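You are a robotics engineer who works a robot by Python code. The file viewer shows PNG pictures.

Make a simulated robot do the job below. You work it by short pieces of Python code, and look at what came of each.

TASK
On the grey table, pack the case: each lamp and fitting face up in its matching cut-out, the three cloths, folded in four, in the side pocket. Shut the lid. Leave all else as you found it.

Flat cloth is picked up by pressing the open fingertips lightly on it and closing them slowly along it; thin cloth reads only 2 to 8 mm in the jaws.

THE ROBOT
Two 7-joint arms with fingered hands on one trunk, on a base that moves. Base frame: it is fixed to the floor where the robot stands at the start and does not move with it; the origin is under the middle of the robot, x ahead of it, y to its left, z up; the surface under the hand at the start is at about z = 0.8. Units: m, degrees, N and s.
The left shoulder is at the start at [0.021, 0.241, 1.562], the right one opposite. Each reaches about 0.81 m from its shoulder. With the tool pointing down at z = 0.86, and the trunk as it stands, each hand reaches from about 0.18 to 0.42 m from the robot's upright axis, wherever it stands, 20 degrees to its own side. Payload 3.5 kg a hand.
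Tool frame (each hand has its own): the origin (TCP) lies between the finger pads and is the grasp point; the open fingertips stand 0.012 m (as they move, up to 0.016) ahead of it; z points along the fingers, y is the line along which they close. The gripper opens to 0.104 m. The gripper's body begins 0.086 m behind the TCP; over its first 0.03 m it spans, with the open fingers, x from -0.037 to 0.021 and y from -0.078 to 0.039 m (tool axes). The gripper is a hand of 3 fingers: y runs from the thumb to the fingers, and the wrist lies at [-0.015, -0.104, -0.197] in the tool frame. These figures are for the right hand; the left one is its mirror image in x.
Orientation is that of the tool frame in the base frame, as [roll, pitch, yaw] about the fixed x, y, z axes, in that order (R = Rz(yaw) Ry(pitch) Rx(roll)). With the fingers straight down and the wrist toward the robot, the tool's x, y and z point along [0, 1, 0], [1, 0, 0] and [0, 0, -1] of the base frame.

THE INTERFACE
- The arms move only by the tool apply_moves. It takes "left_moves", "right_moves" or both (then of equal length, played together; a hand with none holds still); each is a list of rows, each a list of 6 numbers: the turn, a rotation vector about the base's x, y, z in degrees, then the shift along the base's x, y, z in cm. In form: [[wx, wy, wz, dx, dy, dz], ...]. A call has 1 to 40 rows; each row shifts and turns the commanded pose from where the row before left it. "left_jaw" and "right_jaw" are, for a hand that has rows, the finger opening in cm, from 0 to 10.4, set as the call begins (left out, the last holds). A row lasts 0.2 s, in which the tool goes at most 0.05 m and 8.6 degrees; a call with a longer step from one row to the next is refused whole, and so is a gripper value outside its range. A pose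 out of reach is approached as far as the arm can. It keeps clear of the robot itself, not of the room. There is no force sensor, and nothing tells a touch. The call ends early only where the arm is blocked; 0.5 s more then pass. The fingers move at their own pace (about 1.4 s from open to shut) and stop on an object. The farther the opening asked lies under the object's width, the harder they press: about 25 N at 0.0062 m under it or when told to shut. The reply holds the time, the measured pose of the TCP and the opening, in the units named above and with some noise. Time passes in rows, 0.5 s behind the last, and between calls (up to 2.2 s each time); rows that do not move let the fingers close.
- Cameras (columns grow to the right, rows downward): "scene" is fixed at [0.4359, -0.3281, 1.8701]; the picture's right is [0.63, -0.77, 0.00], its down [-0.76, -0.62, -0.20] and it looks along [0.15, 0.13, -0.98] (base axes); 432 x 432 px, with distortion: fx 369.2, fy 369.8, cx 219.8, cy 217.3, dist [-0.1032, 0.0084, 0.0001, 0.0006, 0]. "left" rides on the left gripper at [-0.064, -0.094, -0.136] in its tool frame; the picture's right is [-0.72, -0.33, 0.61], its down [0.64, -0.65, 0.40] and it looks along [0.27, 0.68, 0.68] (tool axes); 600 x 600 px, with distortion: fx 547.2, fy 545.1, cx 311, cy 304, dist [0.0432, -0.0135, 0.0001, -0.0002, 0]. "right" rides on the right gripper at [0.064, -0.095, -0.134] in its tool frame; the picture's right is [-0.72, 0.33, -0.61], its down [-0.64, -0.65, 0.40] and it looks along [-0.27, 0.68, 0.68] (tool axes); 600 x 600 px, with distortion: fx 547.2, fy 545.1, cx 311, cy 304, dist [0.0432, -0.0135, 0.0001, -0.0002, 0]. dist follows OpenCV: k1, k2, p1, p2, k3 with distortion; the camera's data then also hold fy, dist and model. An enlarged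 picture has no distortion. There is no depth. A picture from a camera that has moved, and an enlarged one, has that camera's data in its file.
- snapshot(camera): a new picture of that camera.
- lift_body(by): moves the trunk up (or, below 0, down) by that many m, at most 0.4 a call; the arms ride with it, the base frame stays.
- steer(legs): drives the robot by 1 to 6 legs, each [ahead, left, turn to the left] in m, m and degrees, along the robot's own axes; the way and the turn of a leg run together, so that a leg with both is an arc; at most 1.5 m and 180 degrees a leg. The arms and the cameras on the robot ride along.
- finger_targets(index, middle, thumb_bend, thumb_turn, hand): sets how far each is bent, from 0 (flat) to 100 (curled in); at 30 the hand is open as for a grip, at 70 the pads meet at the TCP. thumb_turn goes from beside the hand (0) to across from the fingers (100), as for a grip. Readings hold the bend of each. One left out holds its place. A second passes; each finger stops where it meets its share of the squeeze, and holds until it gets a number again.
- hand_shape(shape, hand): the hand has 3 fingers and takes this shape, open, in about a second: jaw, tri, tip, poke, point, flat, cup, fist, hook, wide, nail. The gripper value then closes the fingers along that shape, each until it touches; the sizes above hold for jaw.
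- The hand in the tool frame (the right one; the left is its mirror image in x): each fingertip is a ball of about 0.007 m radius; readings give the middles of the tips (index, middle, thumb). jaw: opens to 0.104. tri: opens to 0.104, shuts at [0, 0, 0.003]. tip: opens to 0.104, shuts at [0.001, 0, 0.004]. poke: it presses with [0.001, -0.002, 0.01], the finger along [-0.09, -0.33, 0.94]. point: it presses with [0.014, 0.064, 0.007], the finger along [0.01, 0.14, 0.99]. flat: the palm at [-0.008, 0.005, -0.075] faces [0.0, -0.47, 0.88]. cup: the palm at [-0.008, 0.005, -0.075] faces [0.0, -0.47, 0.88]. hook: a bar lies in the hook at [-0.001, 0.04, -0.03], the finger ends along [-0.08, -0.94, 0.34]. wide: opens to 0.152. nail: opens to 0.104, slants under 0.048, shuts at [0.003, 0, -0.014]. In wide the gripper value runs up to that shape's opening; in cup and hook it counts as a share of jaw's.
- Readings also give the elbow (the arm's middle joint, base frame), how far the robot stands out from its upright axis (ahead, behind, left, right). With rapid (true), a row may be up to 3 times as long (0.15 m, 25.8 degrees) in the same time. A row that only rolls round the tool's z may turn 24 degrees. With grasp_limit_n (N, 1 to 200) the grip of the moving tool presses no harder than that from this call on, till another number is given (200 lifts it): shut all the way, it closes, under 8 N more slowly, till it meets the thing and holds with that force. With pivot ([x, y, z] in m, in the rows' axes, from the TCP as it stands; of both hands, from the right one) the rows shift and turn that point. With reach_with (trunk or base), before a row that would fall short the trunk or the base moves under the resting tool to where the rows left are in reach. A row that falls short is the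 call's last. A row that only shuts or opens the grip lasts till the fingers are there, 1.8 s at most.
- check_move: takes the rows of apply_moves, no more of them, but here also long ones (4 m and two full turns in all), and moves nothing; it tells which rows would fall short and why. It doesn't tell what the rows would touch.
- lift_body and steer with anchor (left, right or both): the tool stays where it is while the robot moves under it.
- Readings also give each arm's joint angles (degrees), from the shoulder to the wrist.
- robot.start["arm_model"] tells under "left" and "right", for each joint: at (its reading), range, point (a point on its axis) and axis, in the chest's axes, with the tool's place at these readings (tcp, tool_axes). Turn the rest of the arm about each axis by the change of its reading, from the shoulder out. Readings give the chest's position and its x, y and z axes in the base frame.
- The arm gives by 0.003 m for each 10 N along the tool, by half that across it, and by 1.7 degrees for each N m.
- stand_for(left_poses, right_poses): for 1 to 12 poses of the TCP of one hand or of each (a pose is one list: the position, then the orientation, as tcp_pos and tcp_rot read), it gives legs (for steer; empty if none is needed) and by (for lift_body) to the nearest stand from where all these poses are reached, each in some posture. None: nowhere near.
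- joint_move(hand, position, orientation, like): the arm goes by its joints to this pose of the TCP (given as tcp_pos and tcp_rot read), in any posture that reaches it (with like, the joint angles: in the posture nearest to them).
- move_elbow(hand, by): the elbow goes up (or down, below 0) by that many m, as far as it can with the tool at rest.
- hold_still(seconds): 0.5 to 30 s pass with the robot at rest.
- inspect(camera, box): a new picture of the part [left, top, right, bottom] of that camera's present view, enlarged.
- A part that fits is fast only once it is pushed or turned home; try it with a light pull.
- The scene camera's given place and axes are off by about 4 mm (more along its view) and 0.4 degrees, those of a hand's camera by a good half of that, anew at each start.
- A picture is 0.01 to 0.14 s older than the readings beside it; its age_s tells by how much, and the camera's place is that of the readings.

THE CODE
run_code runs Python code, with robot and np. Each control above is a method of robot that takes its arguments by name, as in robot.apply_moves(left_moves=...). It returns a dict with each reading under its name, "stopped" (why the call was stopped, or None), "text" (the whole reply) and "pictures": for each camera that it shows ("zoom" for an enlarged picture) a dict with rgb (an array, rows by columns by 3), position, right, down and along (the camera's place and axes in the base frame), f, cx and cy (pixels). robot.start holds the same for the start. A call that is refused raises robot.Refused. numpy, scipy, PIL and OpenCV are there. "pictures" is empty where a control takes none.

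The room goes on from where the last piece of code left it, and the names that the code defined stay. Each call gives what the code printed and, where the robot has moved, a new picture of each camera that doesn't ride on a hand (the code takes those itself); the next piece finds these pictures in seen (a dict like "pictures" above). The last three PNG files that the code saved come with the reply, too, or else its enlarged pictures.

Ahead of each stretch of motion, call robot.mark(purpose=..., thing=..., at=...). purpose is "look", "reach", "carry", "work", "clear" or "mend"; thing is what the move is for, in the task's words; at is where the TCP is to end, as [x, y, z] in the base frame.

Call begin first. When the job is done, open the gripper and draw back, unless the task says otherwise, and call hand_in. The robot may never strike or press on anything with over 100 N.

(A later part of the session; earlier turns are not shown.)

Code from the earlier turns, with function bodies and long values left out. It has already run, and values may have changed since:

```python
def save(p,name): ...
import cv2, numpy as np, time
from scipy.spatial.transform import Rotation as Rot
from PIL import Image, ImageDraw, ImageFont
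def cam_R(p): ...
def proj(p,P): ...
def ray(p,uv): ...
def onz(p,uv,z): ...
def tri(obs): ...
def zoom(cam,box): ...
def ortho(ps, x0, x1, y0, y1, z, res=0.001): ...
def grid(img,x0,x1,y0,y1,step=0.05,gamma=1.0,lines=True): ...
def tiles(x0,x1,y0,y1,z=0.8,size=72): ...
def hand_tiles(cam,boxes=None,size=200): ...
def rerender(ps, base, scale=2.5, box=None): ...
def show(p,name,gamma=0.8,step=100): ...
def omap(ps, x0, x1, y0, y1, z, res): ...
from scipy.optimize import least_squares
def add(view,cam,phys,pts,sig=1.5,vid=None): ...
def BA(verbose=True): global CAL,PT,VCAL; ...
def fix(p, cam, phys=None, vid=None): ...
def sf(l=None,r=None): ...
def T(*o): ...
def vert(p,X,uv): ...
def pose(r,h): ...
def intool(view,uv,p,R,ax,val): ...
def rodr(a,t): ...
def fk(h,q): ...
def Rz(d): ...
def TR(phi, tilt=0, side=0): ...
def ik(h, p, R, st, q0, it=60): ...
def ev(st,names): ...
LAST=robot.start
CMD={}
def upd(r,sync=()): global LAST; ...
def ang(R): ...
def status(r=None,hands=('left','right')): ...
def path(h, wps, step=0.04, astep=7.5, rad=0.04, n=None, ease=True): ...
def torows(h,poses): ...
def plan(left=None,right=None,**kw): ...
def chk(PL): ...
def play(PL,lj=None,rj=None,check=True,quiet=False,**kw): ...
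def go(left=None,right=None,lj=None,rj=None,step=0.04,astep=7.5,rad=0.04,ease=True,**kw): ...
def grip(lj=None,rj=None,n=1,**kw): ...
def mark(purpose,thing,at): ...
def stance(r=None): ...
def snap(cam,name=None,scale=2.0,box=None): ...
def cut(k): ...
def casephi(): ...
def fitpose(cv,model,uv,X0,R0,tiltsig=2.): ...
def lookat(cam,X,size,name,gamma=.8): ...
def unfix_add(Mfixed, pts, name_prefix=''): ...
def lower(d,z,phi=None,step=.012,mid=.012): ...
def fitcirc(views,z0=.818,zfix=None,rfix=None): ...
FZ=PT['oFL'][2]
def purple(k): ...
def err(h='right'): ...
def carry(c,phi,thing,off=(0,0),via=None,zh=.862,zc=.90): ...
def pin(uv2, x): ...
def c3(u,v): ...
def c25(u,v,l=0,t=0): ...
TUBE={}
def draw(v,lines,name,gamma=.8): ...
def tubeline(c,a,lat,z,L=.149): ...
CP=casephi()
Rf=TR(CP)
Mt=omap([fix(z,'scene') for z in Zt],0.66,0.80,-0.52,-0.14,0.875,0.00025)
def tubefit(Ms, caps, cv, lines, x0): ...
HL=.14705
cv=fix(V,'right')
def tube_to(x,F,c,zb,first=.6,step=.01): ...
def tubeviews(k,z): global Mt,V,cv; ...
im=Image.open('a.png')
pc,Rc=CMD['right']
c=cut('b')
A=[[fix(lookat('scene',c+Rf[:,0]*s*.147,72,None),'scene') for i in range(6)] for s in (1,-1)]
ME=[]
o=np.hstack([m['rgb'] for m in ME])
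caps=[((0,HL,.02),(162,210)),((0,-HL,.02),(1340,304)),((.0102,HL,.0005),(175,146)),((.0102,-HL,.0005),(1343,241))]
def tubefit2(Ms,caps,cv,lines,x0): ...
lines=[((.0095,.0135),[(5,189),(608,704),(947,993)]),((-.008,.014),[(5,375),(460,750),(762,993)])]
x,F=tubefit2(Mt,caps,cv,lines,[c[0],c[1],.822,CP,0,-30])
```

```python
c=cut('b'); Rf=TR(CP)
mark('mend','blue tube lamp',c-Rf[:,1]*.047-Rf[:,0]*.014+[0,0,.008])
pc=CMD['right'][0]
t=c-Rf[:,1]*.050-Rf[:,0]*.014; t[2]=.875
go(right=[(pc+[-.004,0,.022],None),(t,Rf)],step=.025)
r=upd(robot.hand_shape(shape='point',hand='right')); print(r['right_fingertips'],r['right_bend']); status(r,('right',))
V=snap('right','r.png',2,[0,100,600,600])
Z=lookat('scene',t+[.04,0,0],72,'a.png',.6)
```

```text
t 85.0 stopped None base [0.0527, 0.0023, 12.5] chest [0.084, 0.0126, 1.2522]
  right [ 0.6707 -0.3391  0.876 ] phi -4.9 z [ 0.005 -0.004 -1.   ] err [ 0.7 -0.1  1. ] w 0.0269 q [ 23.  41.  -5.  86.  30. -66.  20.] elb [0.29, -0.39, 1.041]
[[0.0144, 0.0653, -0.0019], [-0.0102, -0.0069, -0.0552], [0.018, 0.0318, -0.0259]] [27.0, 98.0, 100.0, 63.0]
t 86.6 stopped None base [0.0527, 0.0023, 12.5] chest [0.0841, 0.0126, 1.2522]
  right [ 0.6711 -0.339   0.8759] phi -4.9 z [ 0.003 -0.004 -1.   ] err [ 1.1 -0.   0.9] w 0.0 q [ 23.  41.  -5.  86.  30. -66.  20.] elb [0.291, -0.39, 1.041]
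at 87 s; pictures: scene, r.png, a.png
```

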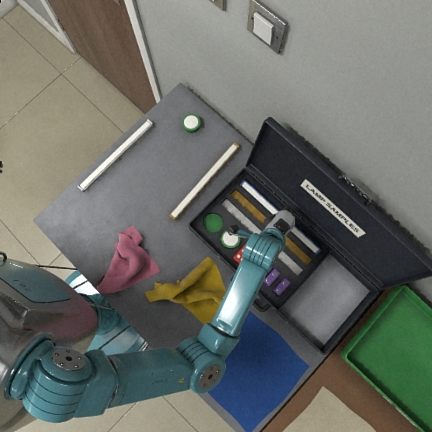

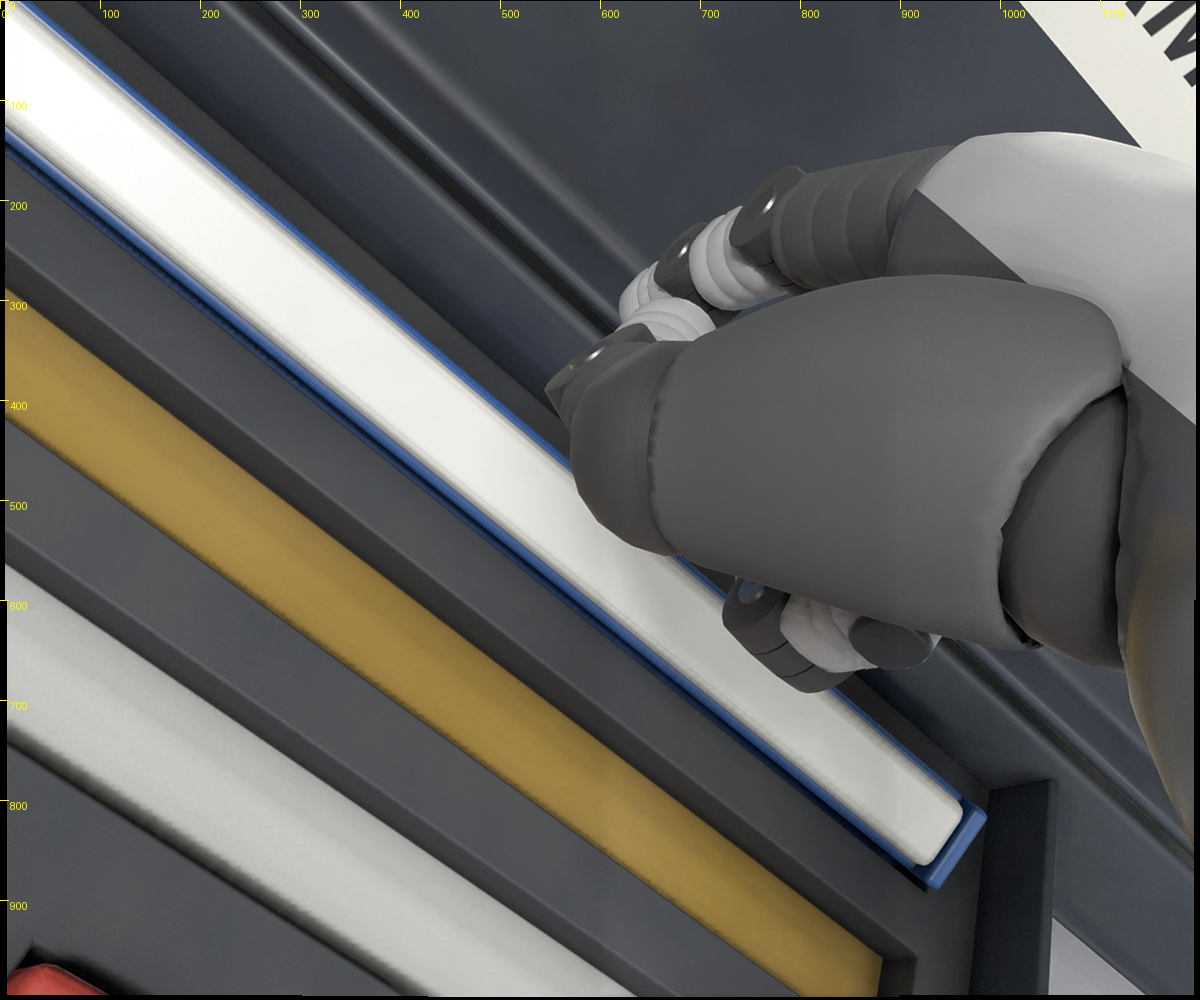

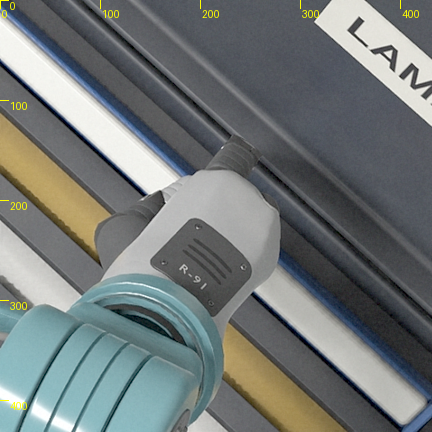

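```python
tip=np.array(LAST['right_fingertips'][0])
def tipat(xf,zf):
    e=pose(LAST,'right')[0]-CMD['right'][0]
    return c+Rf[:,1]*xf+[0,0,zf]-pose(LAST,'right')[1]@tip-e*[1,1,0]
def tipnow():
    p,R=pose(LAST,'right'); return ((p+R@np.array(LAST['right_fingertips'][0])-c)@Rz(CP)*1000).round(1)
print(tipnow())
go(right=[(tipat(.0165,.03),None),(tipat(.0175,.014),None),(tipat(.0175,.0088),None)],step=.01,rad=.003)
print(tipnow(),LAST['right_fingertips'])
V=snap('right','r1.png',2,[0,100,600,600])
go(right=[(tipat(.0138,.0085),None)],step=.0015)
print(tipnow(),LAST['right_fingertips'])
tubeviews('b',.838)
```

```text
[16.5  0.1 50.4]
t 88.4 stopped None base [0.0527, 0.0023, 12.5] chest [0.084, 0.0126, 1.2522]
  right [ 0.6724 -0.3391  0.8345] phi -4.9 z [ 0.005 -0.004 -1.   ] err [1.4 0.1 0.2] w 0.096 q [ 22.  38.  -6.  79.  28. -59.  18.] elb [0.288, -0.379, 1.031]
[16.3 -0.5  7.6] [[0.0138, 0.0638, -0.0004], [-0.0108, -0.0069, -0.057], [0.0182, 0.0309, -0.0271]]
t 90.2 stopped None base [0.0527, 0.0023, 12.5] chest [0.0841, 0.0126, 1.2522]
  right [ 0.6688 -0.3395  0.8348] phi -4.9 z [ 0.005 -0.002 -1.   ] err [ 1.8 -0.5  0.9] w 0.0 q [ 21.  39.  -6.  81.  28. -59.  19.] elb [0.285, -0.381, 1.03]
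[12.7 -1.2  7.9] [[0.0138, 0.0638, -0.0004], [-0.0108, -0.0069, -0.057], [0.0182, 0.0309, -0.0271]]
at 93 s; pictures: scene, r1.png, r.png, a.png
```

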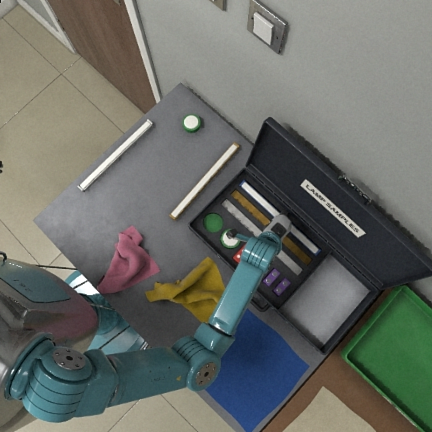

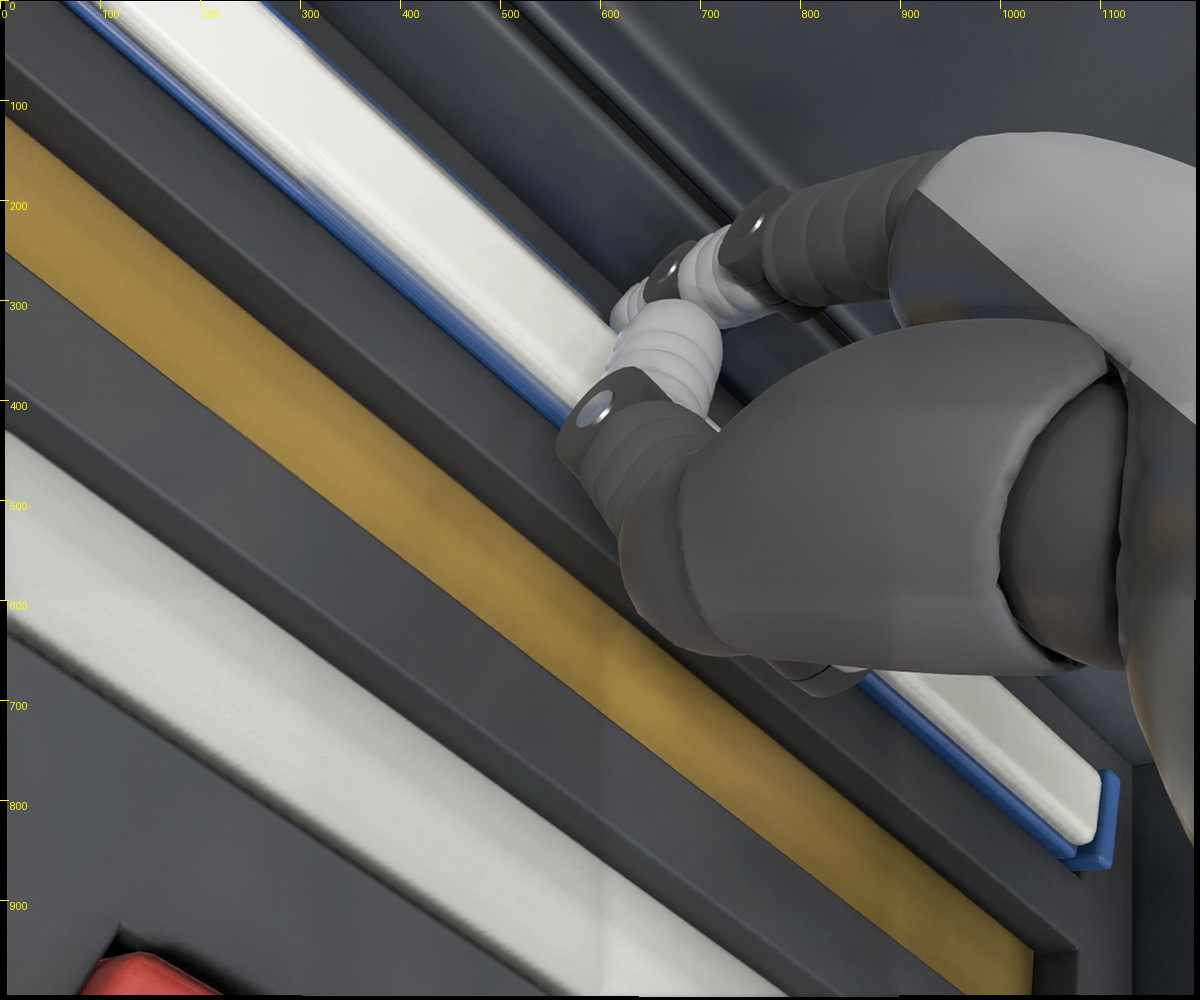

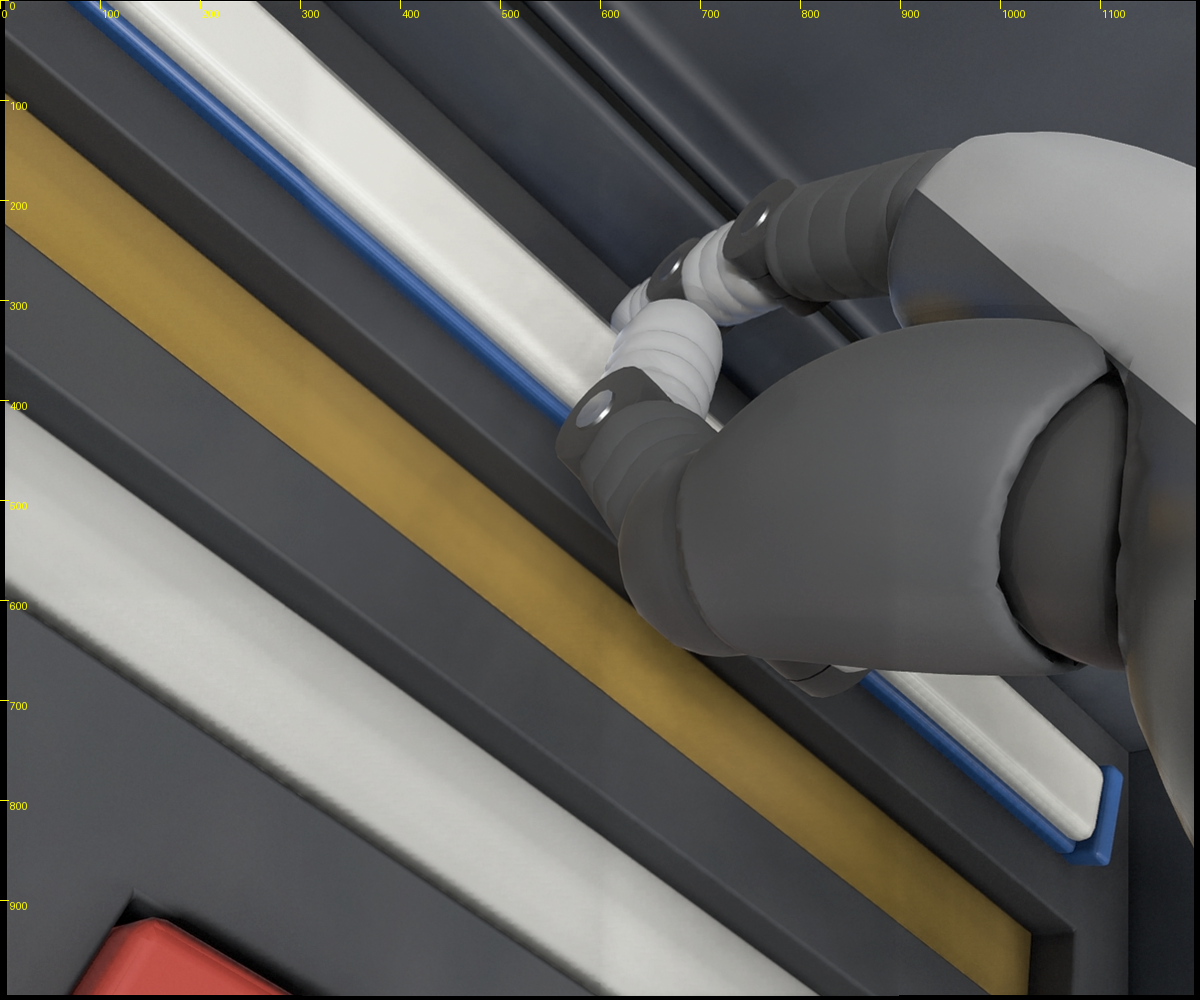

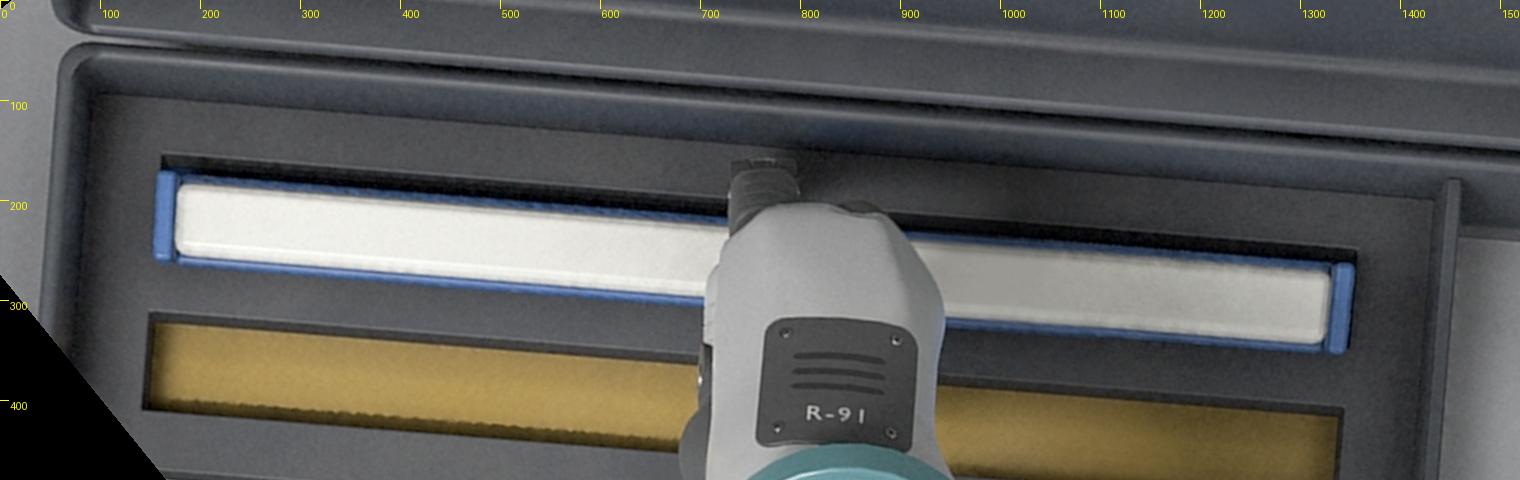

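```python
pc=CMD['right'][0]
go(right=[(pc+Rf[:,1]*.0045+[0,0,.002],None),(pc+Rf[:,1]*.004+[0,0,.03],None),(pc+[-.01,0.01,.05],None)],step=.012,rad=.004)
tubeviews('b',.838)
```

```text
t 97.9 stopped None base [0.0527, 0.0023, 12.5] chest [0.084, 0.0125, 1.2522]
  right [ 0.6585 -0.329   0.8848] phi -4.9 z [ 0.005 -0.004 -1.   ] err [ 1.5 -0.   0.9] w 0.0 q [ 20.  42.  -4.  91.  29. -68.  22.] elb [0.282, -0.393, 1.039]
at 98 s; pictures: scene, r.png, a.png
```

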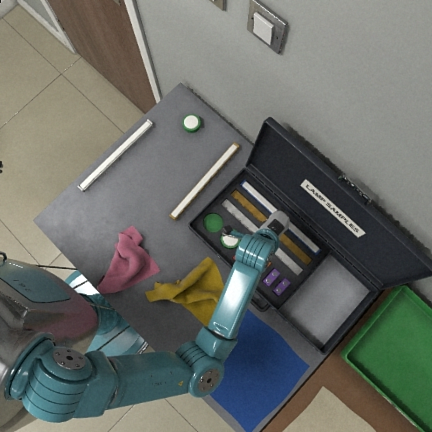

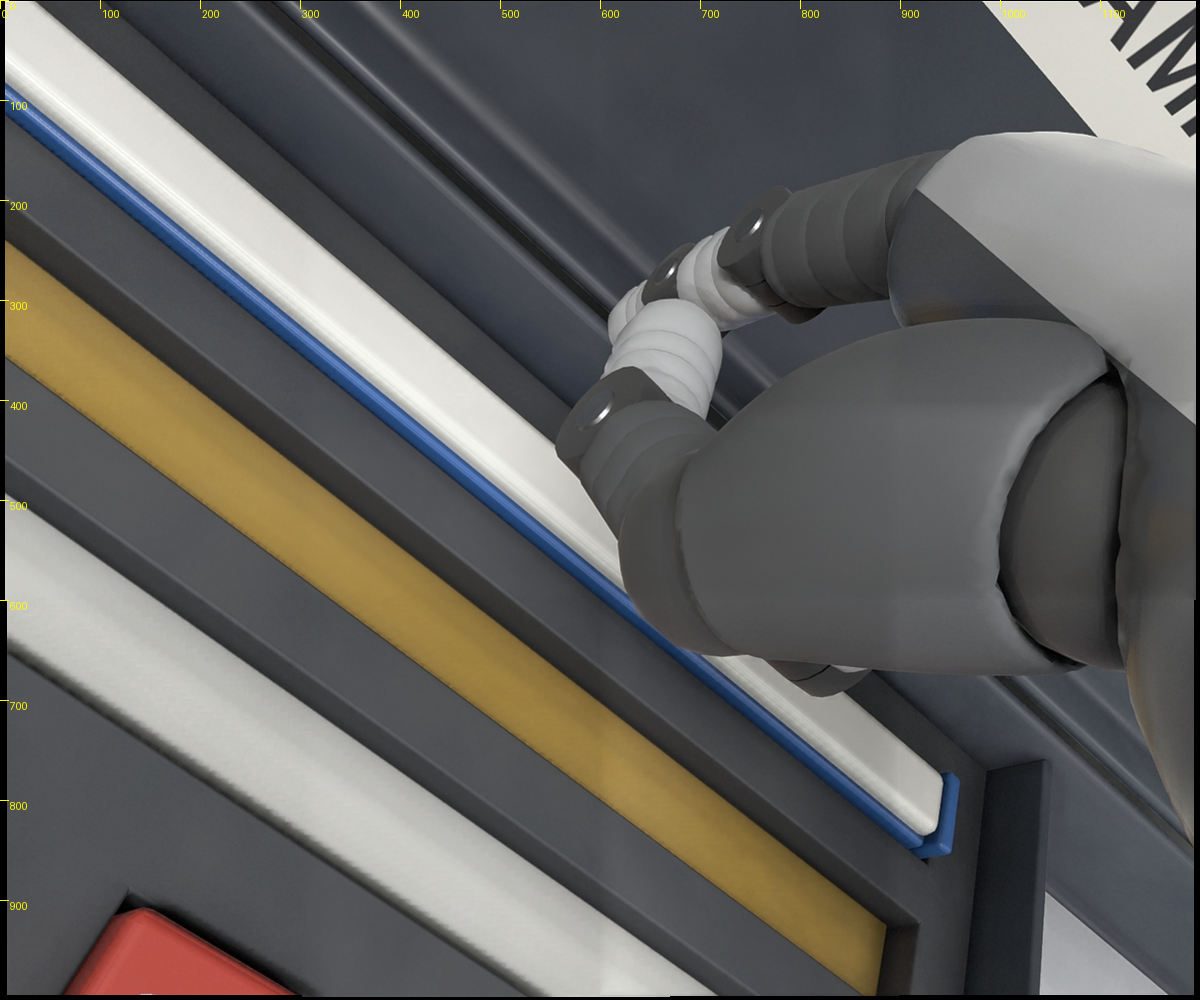

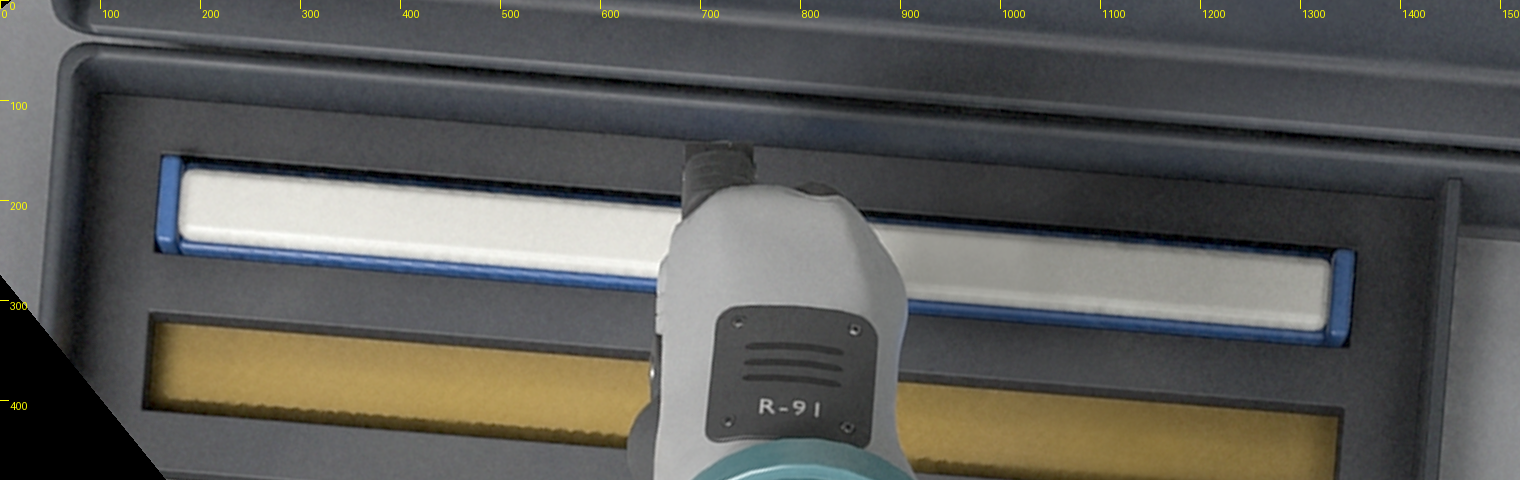

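```python
c,a,_=TUBE['g']; Rk=TR(a+90,4); Rg=TR(a+90)
t=np.array([c[0],c[1],.8188])+Rg[:,0]*.001+Rg[:,1]*.0015
mark('reach','gold tube lamp',t)
r=upd(robot.hand_shape(shape='jaw',hand='right'))
go(right=[(np.array([t[0],t[1]-.03,.89]),Rk),(t+[0,0,.03],None)],rj=3.3)
V=snap('right','r.png',1.5,[0,0,600,600])
Zt=tiles(.50,.83,-.10,-.07); Mg=omap([fix(q,'scene') for q in Zt],.49,.84,-.18,-.02,.8215,.00035); show(Mg,'a.png')
```

```text
t 102.7 stopped None base [0.0527, 0.0023, 12.5] chest [0.084, 0.0125, 1.2523]
  right [ 0.6698 -0.0856  0.8493] phi 89.0 z [ 0.001  0.07  -0.998] err [ 1.5 -0.2  0.5] w 0.0339 q [ 58.  19. -29.  36.  75. -76. -84.] elb [0.4121, -0.248, 1.094]
at 103 s; pictures: scene, r.png, a.png
```

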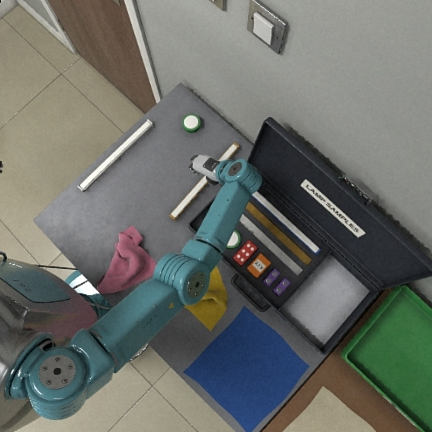

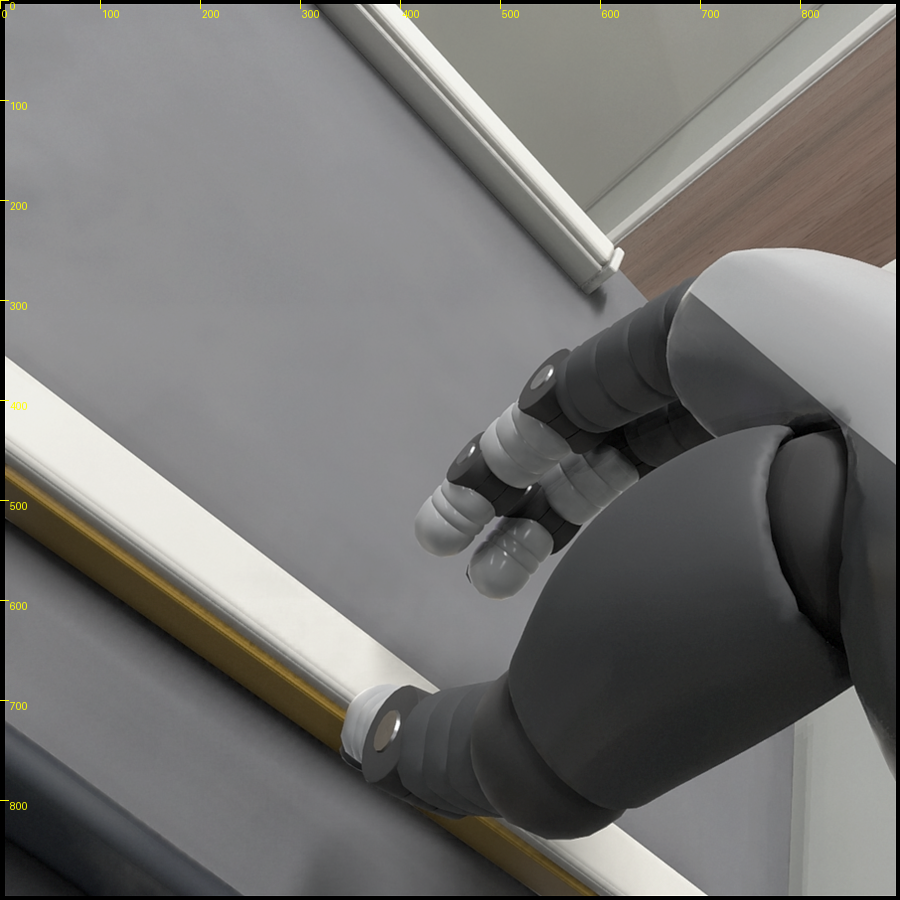

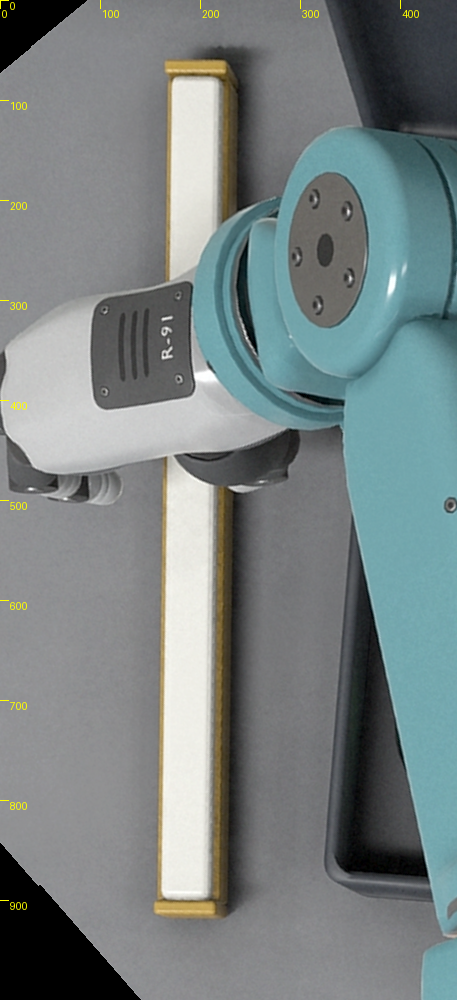

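```python
t=t-err()*.8; t[2]=.8182
go(right=[(t+[0,0,.015],None),(t,None)],step=.015)
grip(rj=0,grasp_limit_n=12); print(LAST['right_fingertips'])
assert .014<LAST['right_grip_width']<.023
c=cut('g'); p0=CMD['right'][0]; Rk=TR(CP+2,4)
tgt=np.array([c[0],c[1],.864])+Rf[:,0]*.001+Rf[:,1]*.0005
mark('carry','gold tube lamp',[tgt[0],tgt[1],.84])
go(right=[(p0+[-.005,0,.06],None),([.585,-.10,.895],TR(80,4)),([.60,-.28,.895],TR(CP+8,4)),(np.array([tgt[0],tgt[1],.888]),Rk),(tgt,None)],step=.035,astep=6.5)
print(LAST['right_fingertips'])
tubeviews('g',.867)
```

```text
t 104.3 stopped None base [0.0527, 0.0023, 12.5] chest [0.084, 0.0125, 1.2522]
  right [ 0.6683 -0.0851  0.819 ] phi 89.0 z [ 0.001  0.07  -0.998] err [1.1 0.1 0.8] w 0.0339 q [ 60.  15. -28.  23.  75. -73. -92.] elb [0.419, -0.228, 1.102]
t 105.7 stopped None base [0.0527, 0.0023, 12.5] chest [0.0841, 0.0126, 1.2522]
  right [ 0.6683 -0.0854  0.8187] phi 89.0 z [ 0.001  0.07  -0.998] err [ 1.1 -0.2  0.5] w 0.0202 q [ 60.  15. -28.  23.  75. -73. -92.] elb [0.419, -0.228, 1.102]
[[0.0066, 0.0156, 0.0046], [-0.011, 0.0173, 0.0025], [0.0004, -0.0165, 0.002]]
t 110.2 stopped None base [0.0527, 0.0023, 12.5] chest [0.0842, 0.0126, 1.2517]
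  right [ 0.6832 -0.3248  0.8646] phi -2.8 z [ 0.07  -0.005 -0.998] err [ 1.5 -0.1  0.6] w 0.0202 q [ 22.  37.  -4.  84.  26. -61.  17.] elb [0.289, -0.374, 1.027]
[[0.0066, 0.0156, 0.0046], [-0.0098, 0.0179, 0.0029], [-0.0007, -0.0162, 0.0022]]
at 110 s; pictures: scene, r.png, a.png
```

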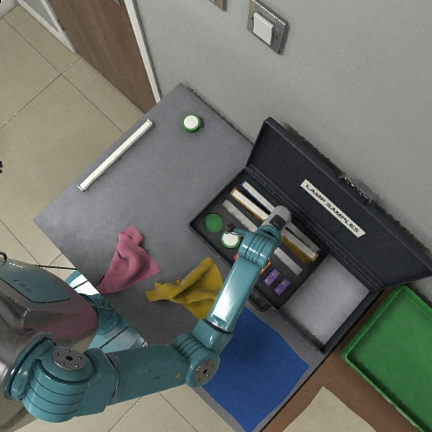

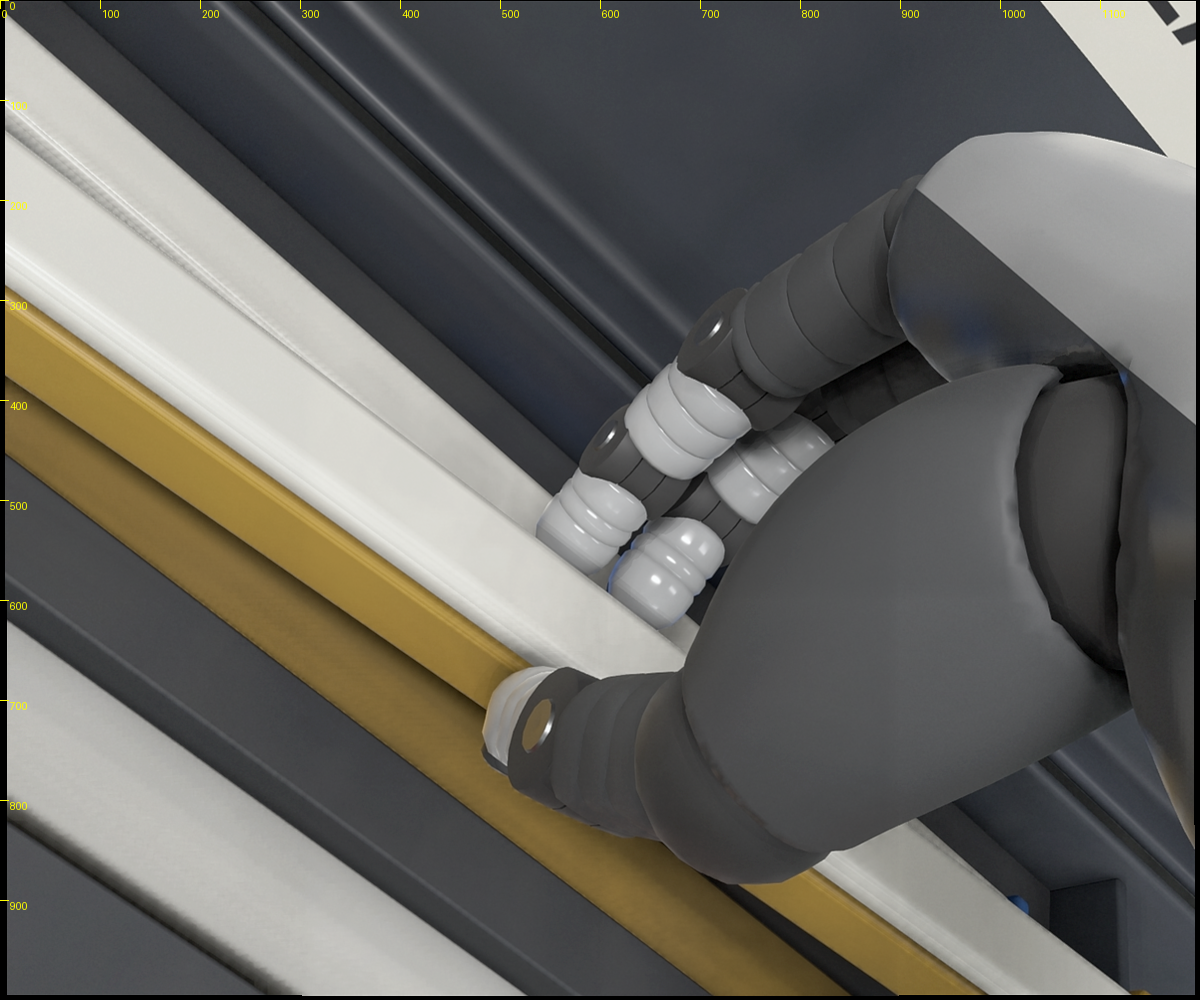

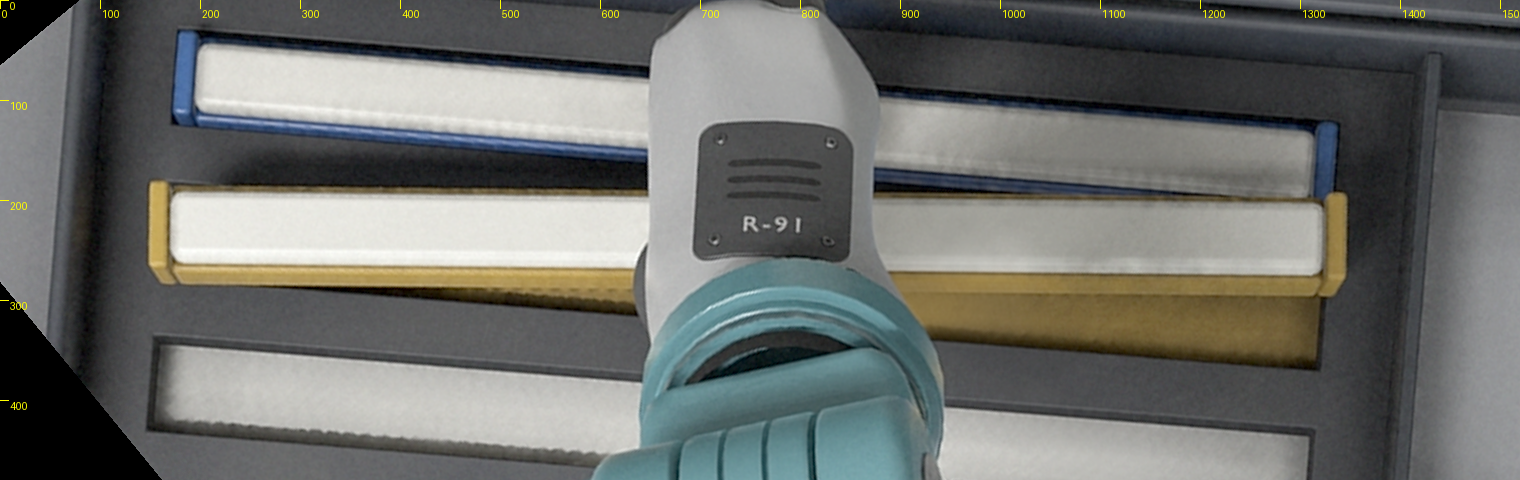

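```python
p,R=pose(LAST,'right')
caps=[((0,HL,.02),(158,224)),((0,-HL,.02),(1337,236)),((-.0102,HL,.0005),(167,283)),((-.0102,-HL,.0005),(1326,296))]
lines=[((.008,.019),[(5,130),(535,532),(1128,992)]),((-.008,.014),[(5,286),(528,664),(985,992)]),((-.0098,0),[(5,375),(486,708),(900,994)])]
x,F=tubefit(Mt,caps,cv,lines,[p[0],p[1],p[2]-.017,CP,0,0]); print(p,cut('g'))
assert abs(x[4])<4
tube_to(x,F,cut('g'),.8305)
tubeviews('g',.8505)
```

```text
bottom centre [ 0.6831 -0.3268  0.8473] yaw -0.70 pitch(left up) -0.44 roll 0.14 res 0.73
[ 0.6832 -0.3248  0.8646] [ 0.6811 -0.3257  0.8276]
t 111.3 stopped None base [0.0527, 0.0023, 12.5] chest [0.0842, 0.0125, 1.2517]
  right [ 0.6813 -0.3239  0.848 ] phi -6.5 z [ 0.075 -0.003 -0.997] err [ 1.5 -0.2  0.7] w 0.0198 q [ 21.  35.  -4.  84.  22. -59.  21.] elb [0.284, -0.365, 1.019]
wanted [ -1.8946   1.0048 -16.738 ] got [ -1.9   0.9 -16.6]
at 111 s; pictures: scene, r.png, a.png
```

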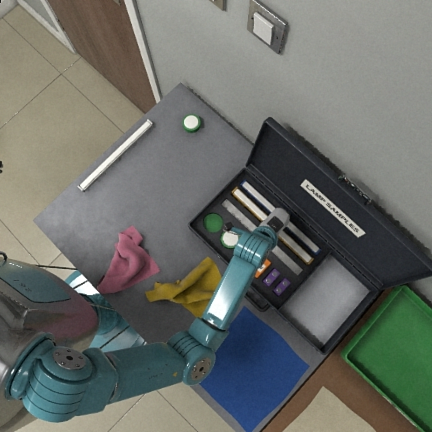

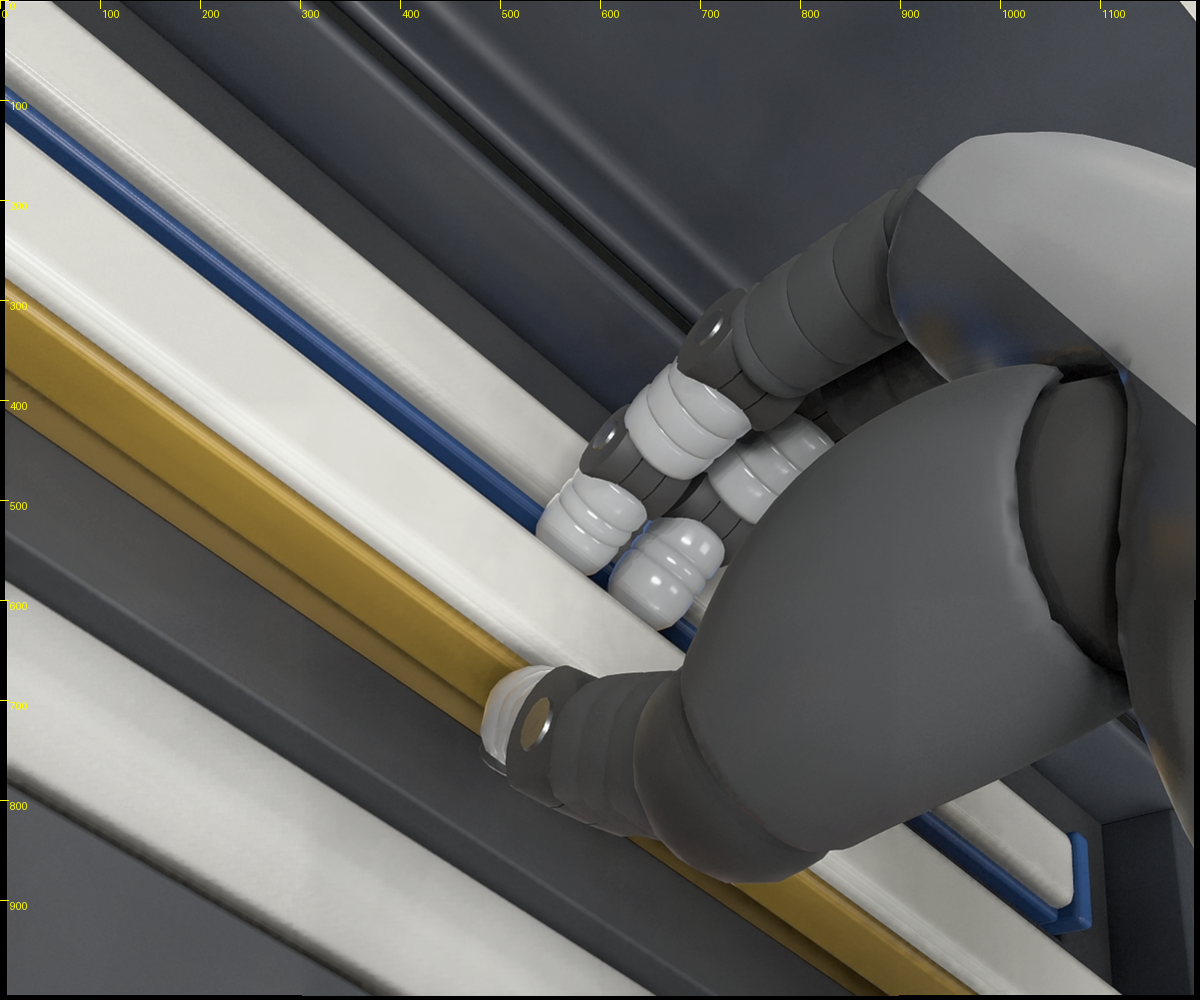

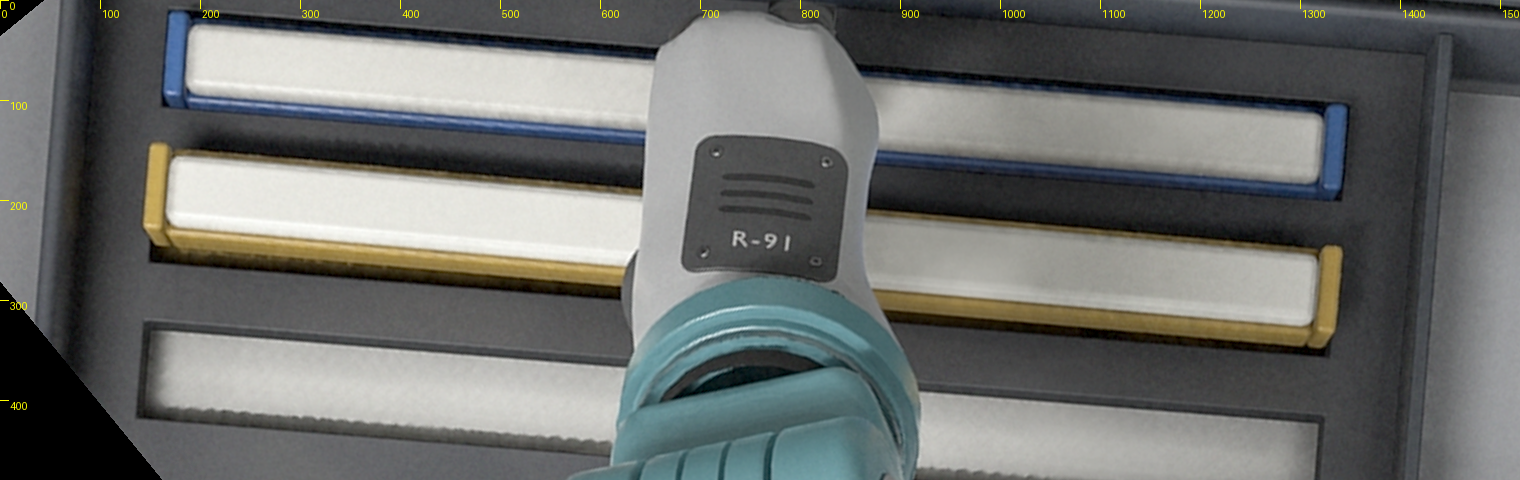

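```python
p,R=pose(LAST,'right')
caps=[((0,HL,.02),(156,186)),((0,-HL,.02),(1329,289)),((-.0102,HL,.0005),(161,246)),((-.0102,-HL,.0005),(1318,347))]
lines=[((.008,.019),[(5,122),(535,532),(1121,992)]),((-.008,.014),[(5,277),(528,663),(978,992)]),((-.0098,0),[(5,367),(484,708),(898,994)])]
x,F=tubefit(Mt,caps,cv,lines,[p[0],p[1],p[2]-.017,CP,0,0]); print(p,cut('g'))
for s in (1,-1): print('end',(x[:3]+F[:,1]*HL*s-cut('g'))@Rz(CP))
assert abs(x[4])<2
tube_to(x,F,cut('g'),.8235,first=.8,step=.003)
tubeviews('g',.8435)
```

```text
bottom centre [ 0.6813 -0.3257  0.8306] yaw -5.03 pitch(left up) -0.22 roll 0.05 res 0.87
[ 0.6813 -0.3239  0.848 ] [ 0.6811 -0.3257  0.8276]
end [0.0013 0.147  0.0025]
end [-0.0009 -0.1471  0.0036]
t 112.4 stopped None base [0.0527, 0.0023, 12.5] chest [0.0842, 0.0125, 1.2517]
  right [ 0.6813 -0.3238  0.841 ] phi -6.5 z [ 0.07   0.002 -0.998] err [ 1.7 -0.1  0.9] w 0.0198 q [ 21.  35.  -4.  82.  22. -58.  20.] elb [0.285, -0.364, 1.018]
wanted [-0.2185 -0.0155 -7.1387] got [ 0.   0.1 -7. ]
at 112 s; pictures: scene, r.png, a.png
```

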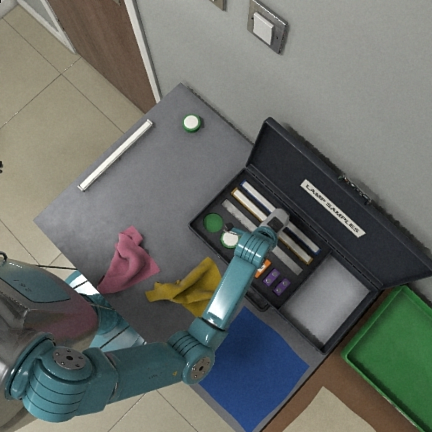

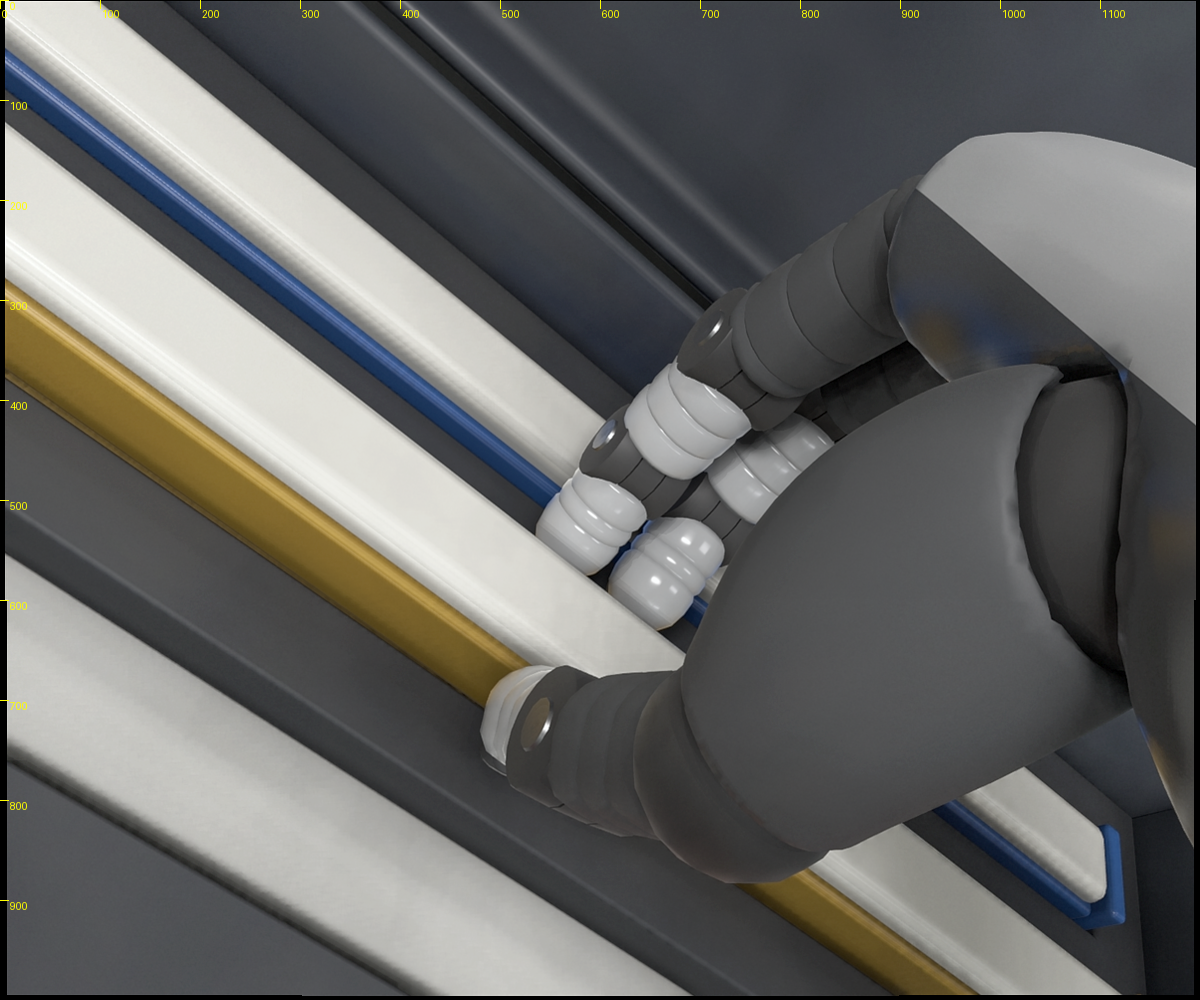

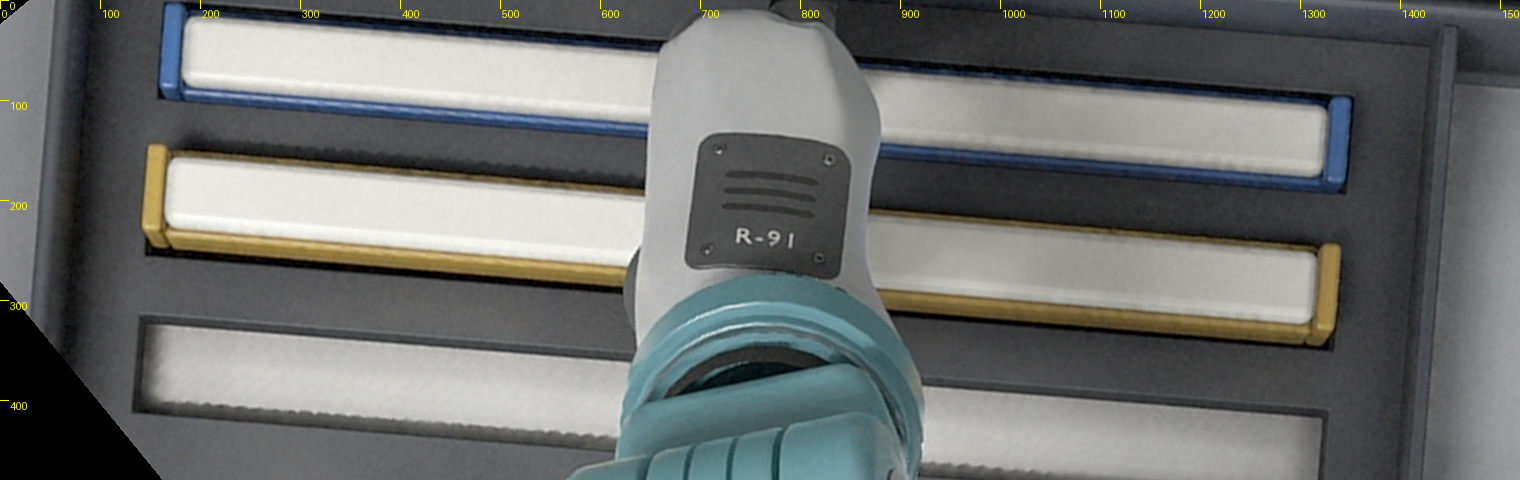

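```python
p0=CMD['right'][0]
mark('clear','gold tube lamp',p0+[0,0,.05])
grip(rj=2.55,n=2)
c,a,_=TUBE['w']; Rk=TR(a+90,4); Rg=TR(a+90)
t=np.array([c[0],c[1],.8188])+Rg[:,0]*.001+Rg[:,1]*.0015
go(right=[(p0+[0,0,.022],None)],step=.012,ease=False,quiet=True)
tubeviews('g',.838)
mark('reach','white tube lamp',t)
PL=plan(right=[(p0+[-.01,0.01,.055],None),(np.array([t[0],t[1]-.04,.89]),Rk),(t+[0,0,.03],None),(t,None)]); print(chk(PL))
```

```text
t 113.4 stopped None base [0.0527, 0.0023, 12.5] chest [0.0841, 0.0126, 1.2517]
  right [ 0.6813 -0.3238  0.8409] phi -6.5 z [ 0.07   0.002 -0.998] err [ 1.7 -0.1  0.8] w 0.024 q [ 21.  35.  -4.  82.  22. -58.  20.] elb [0.285, -0.364, 1.018]
every row is in reach
right fingertips at the last pose, as now bent (base frame): [[0.555, 0.198, 0.817], [0.572, 0.197, 0.817], [0.558, 0.159, 0.815]]
at 114 s; pictures: scene, r.png, a.png
```

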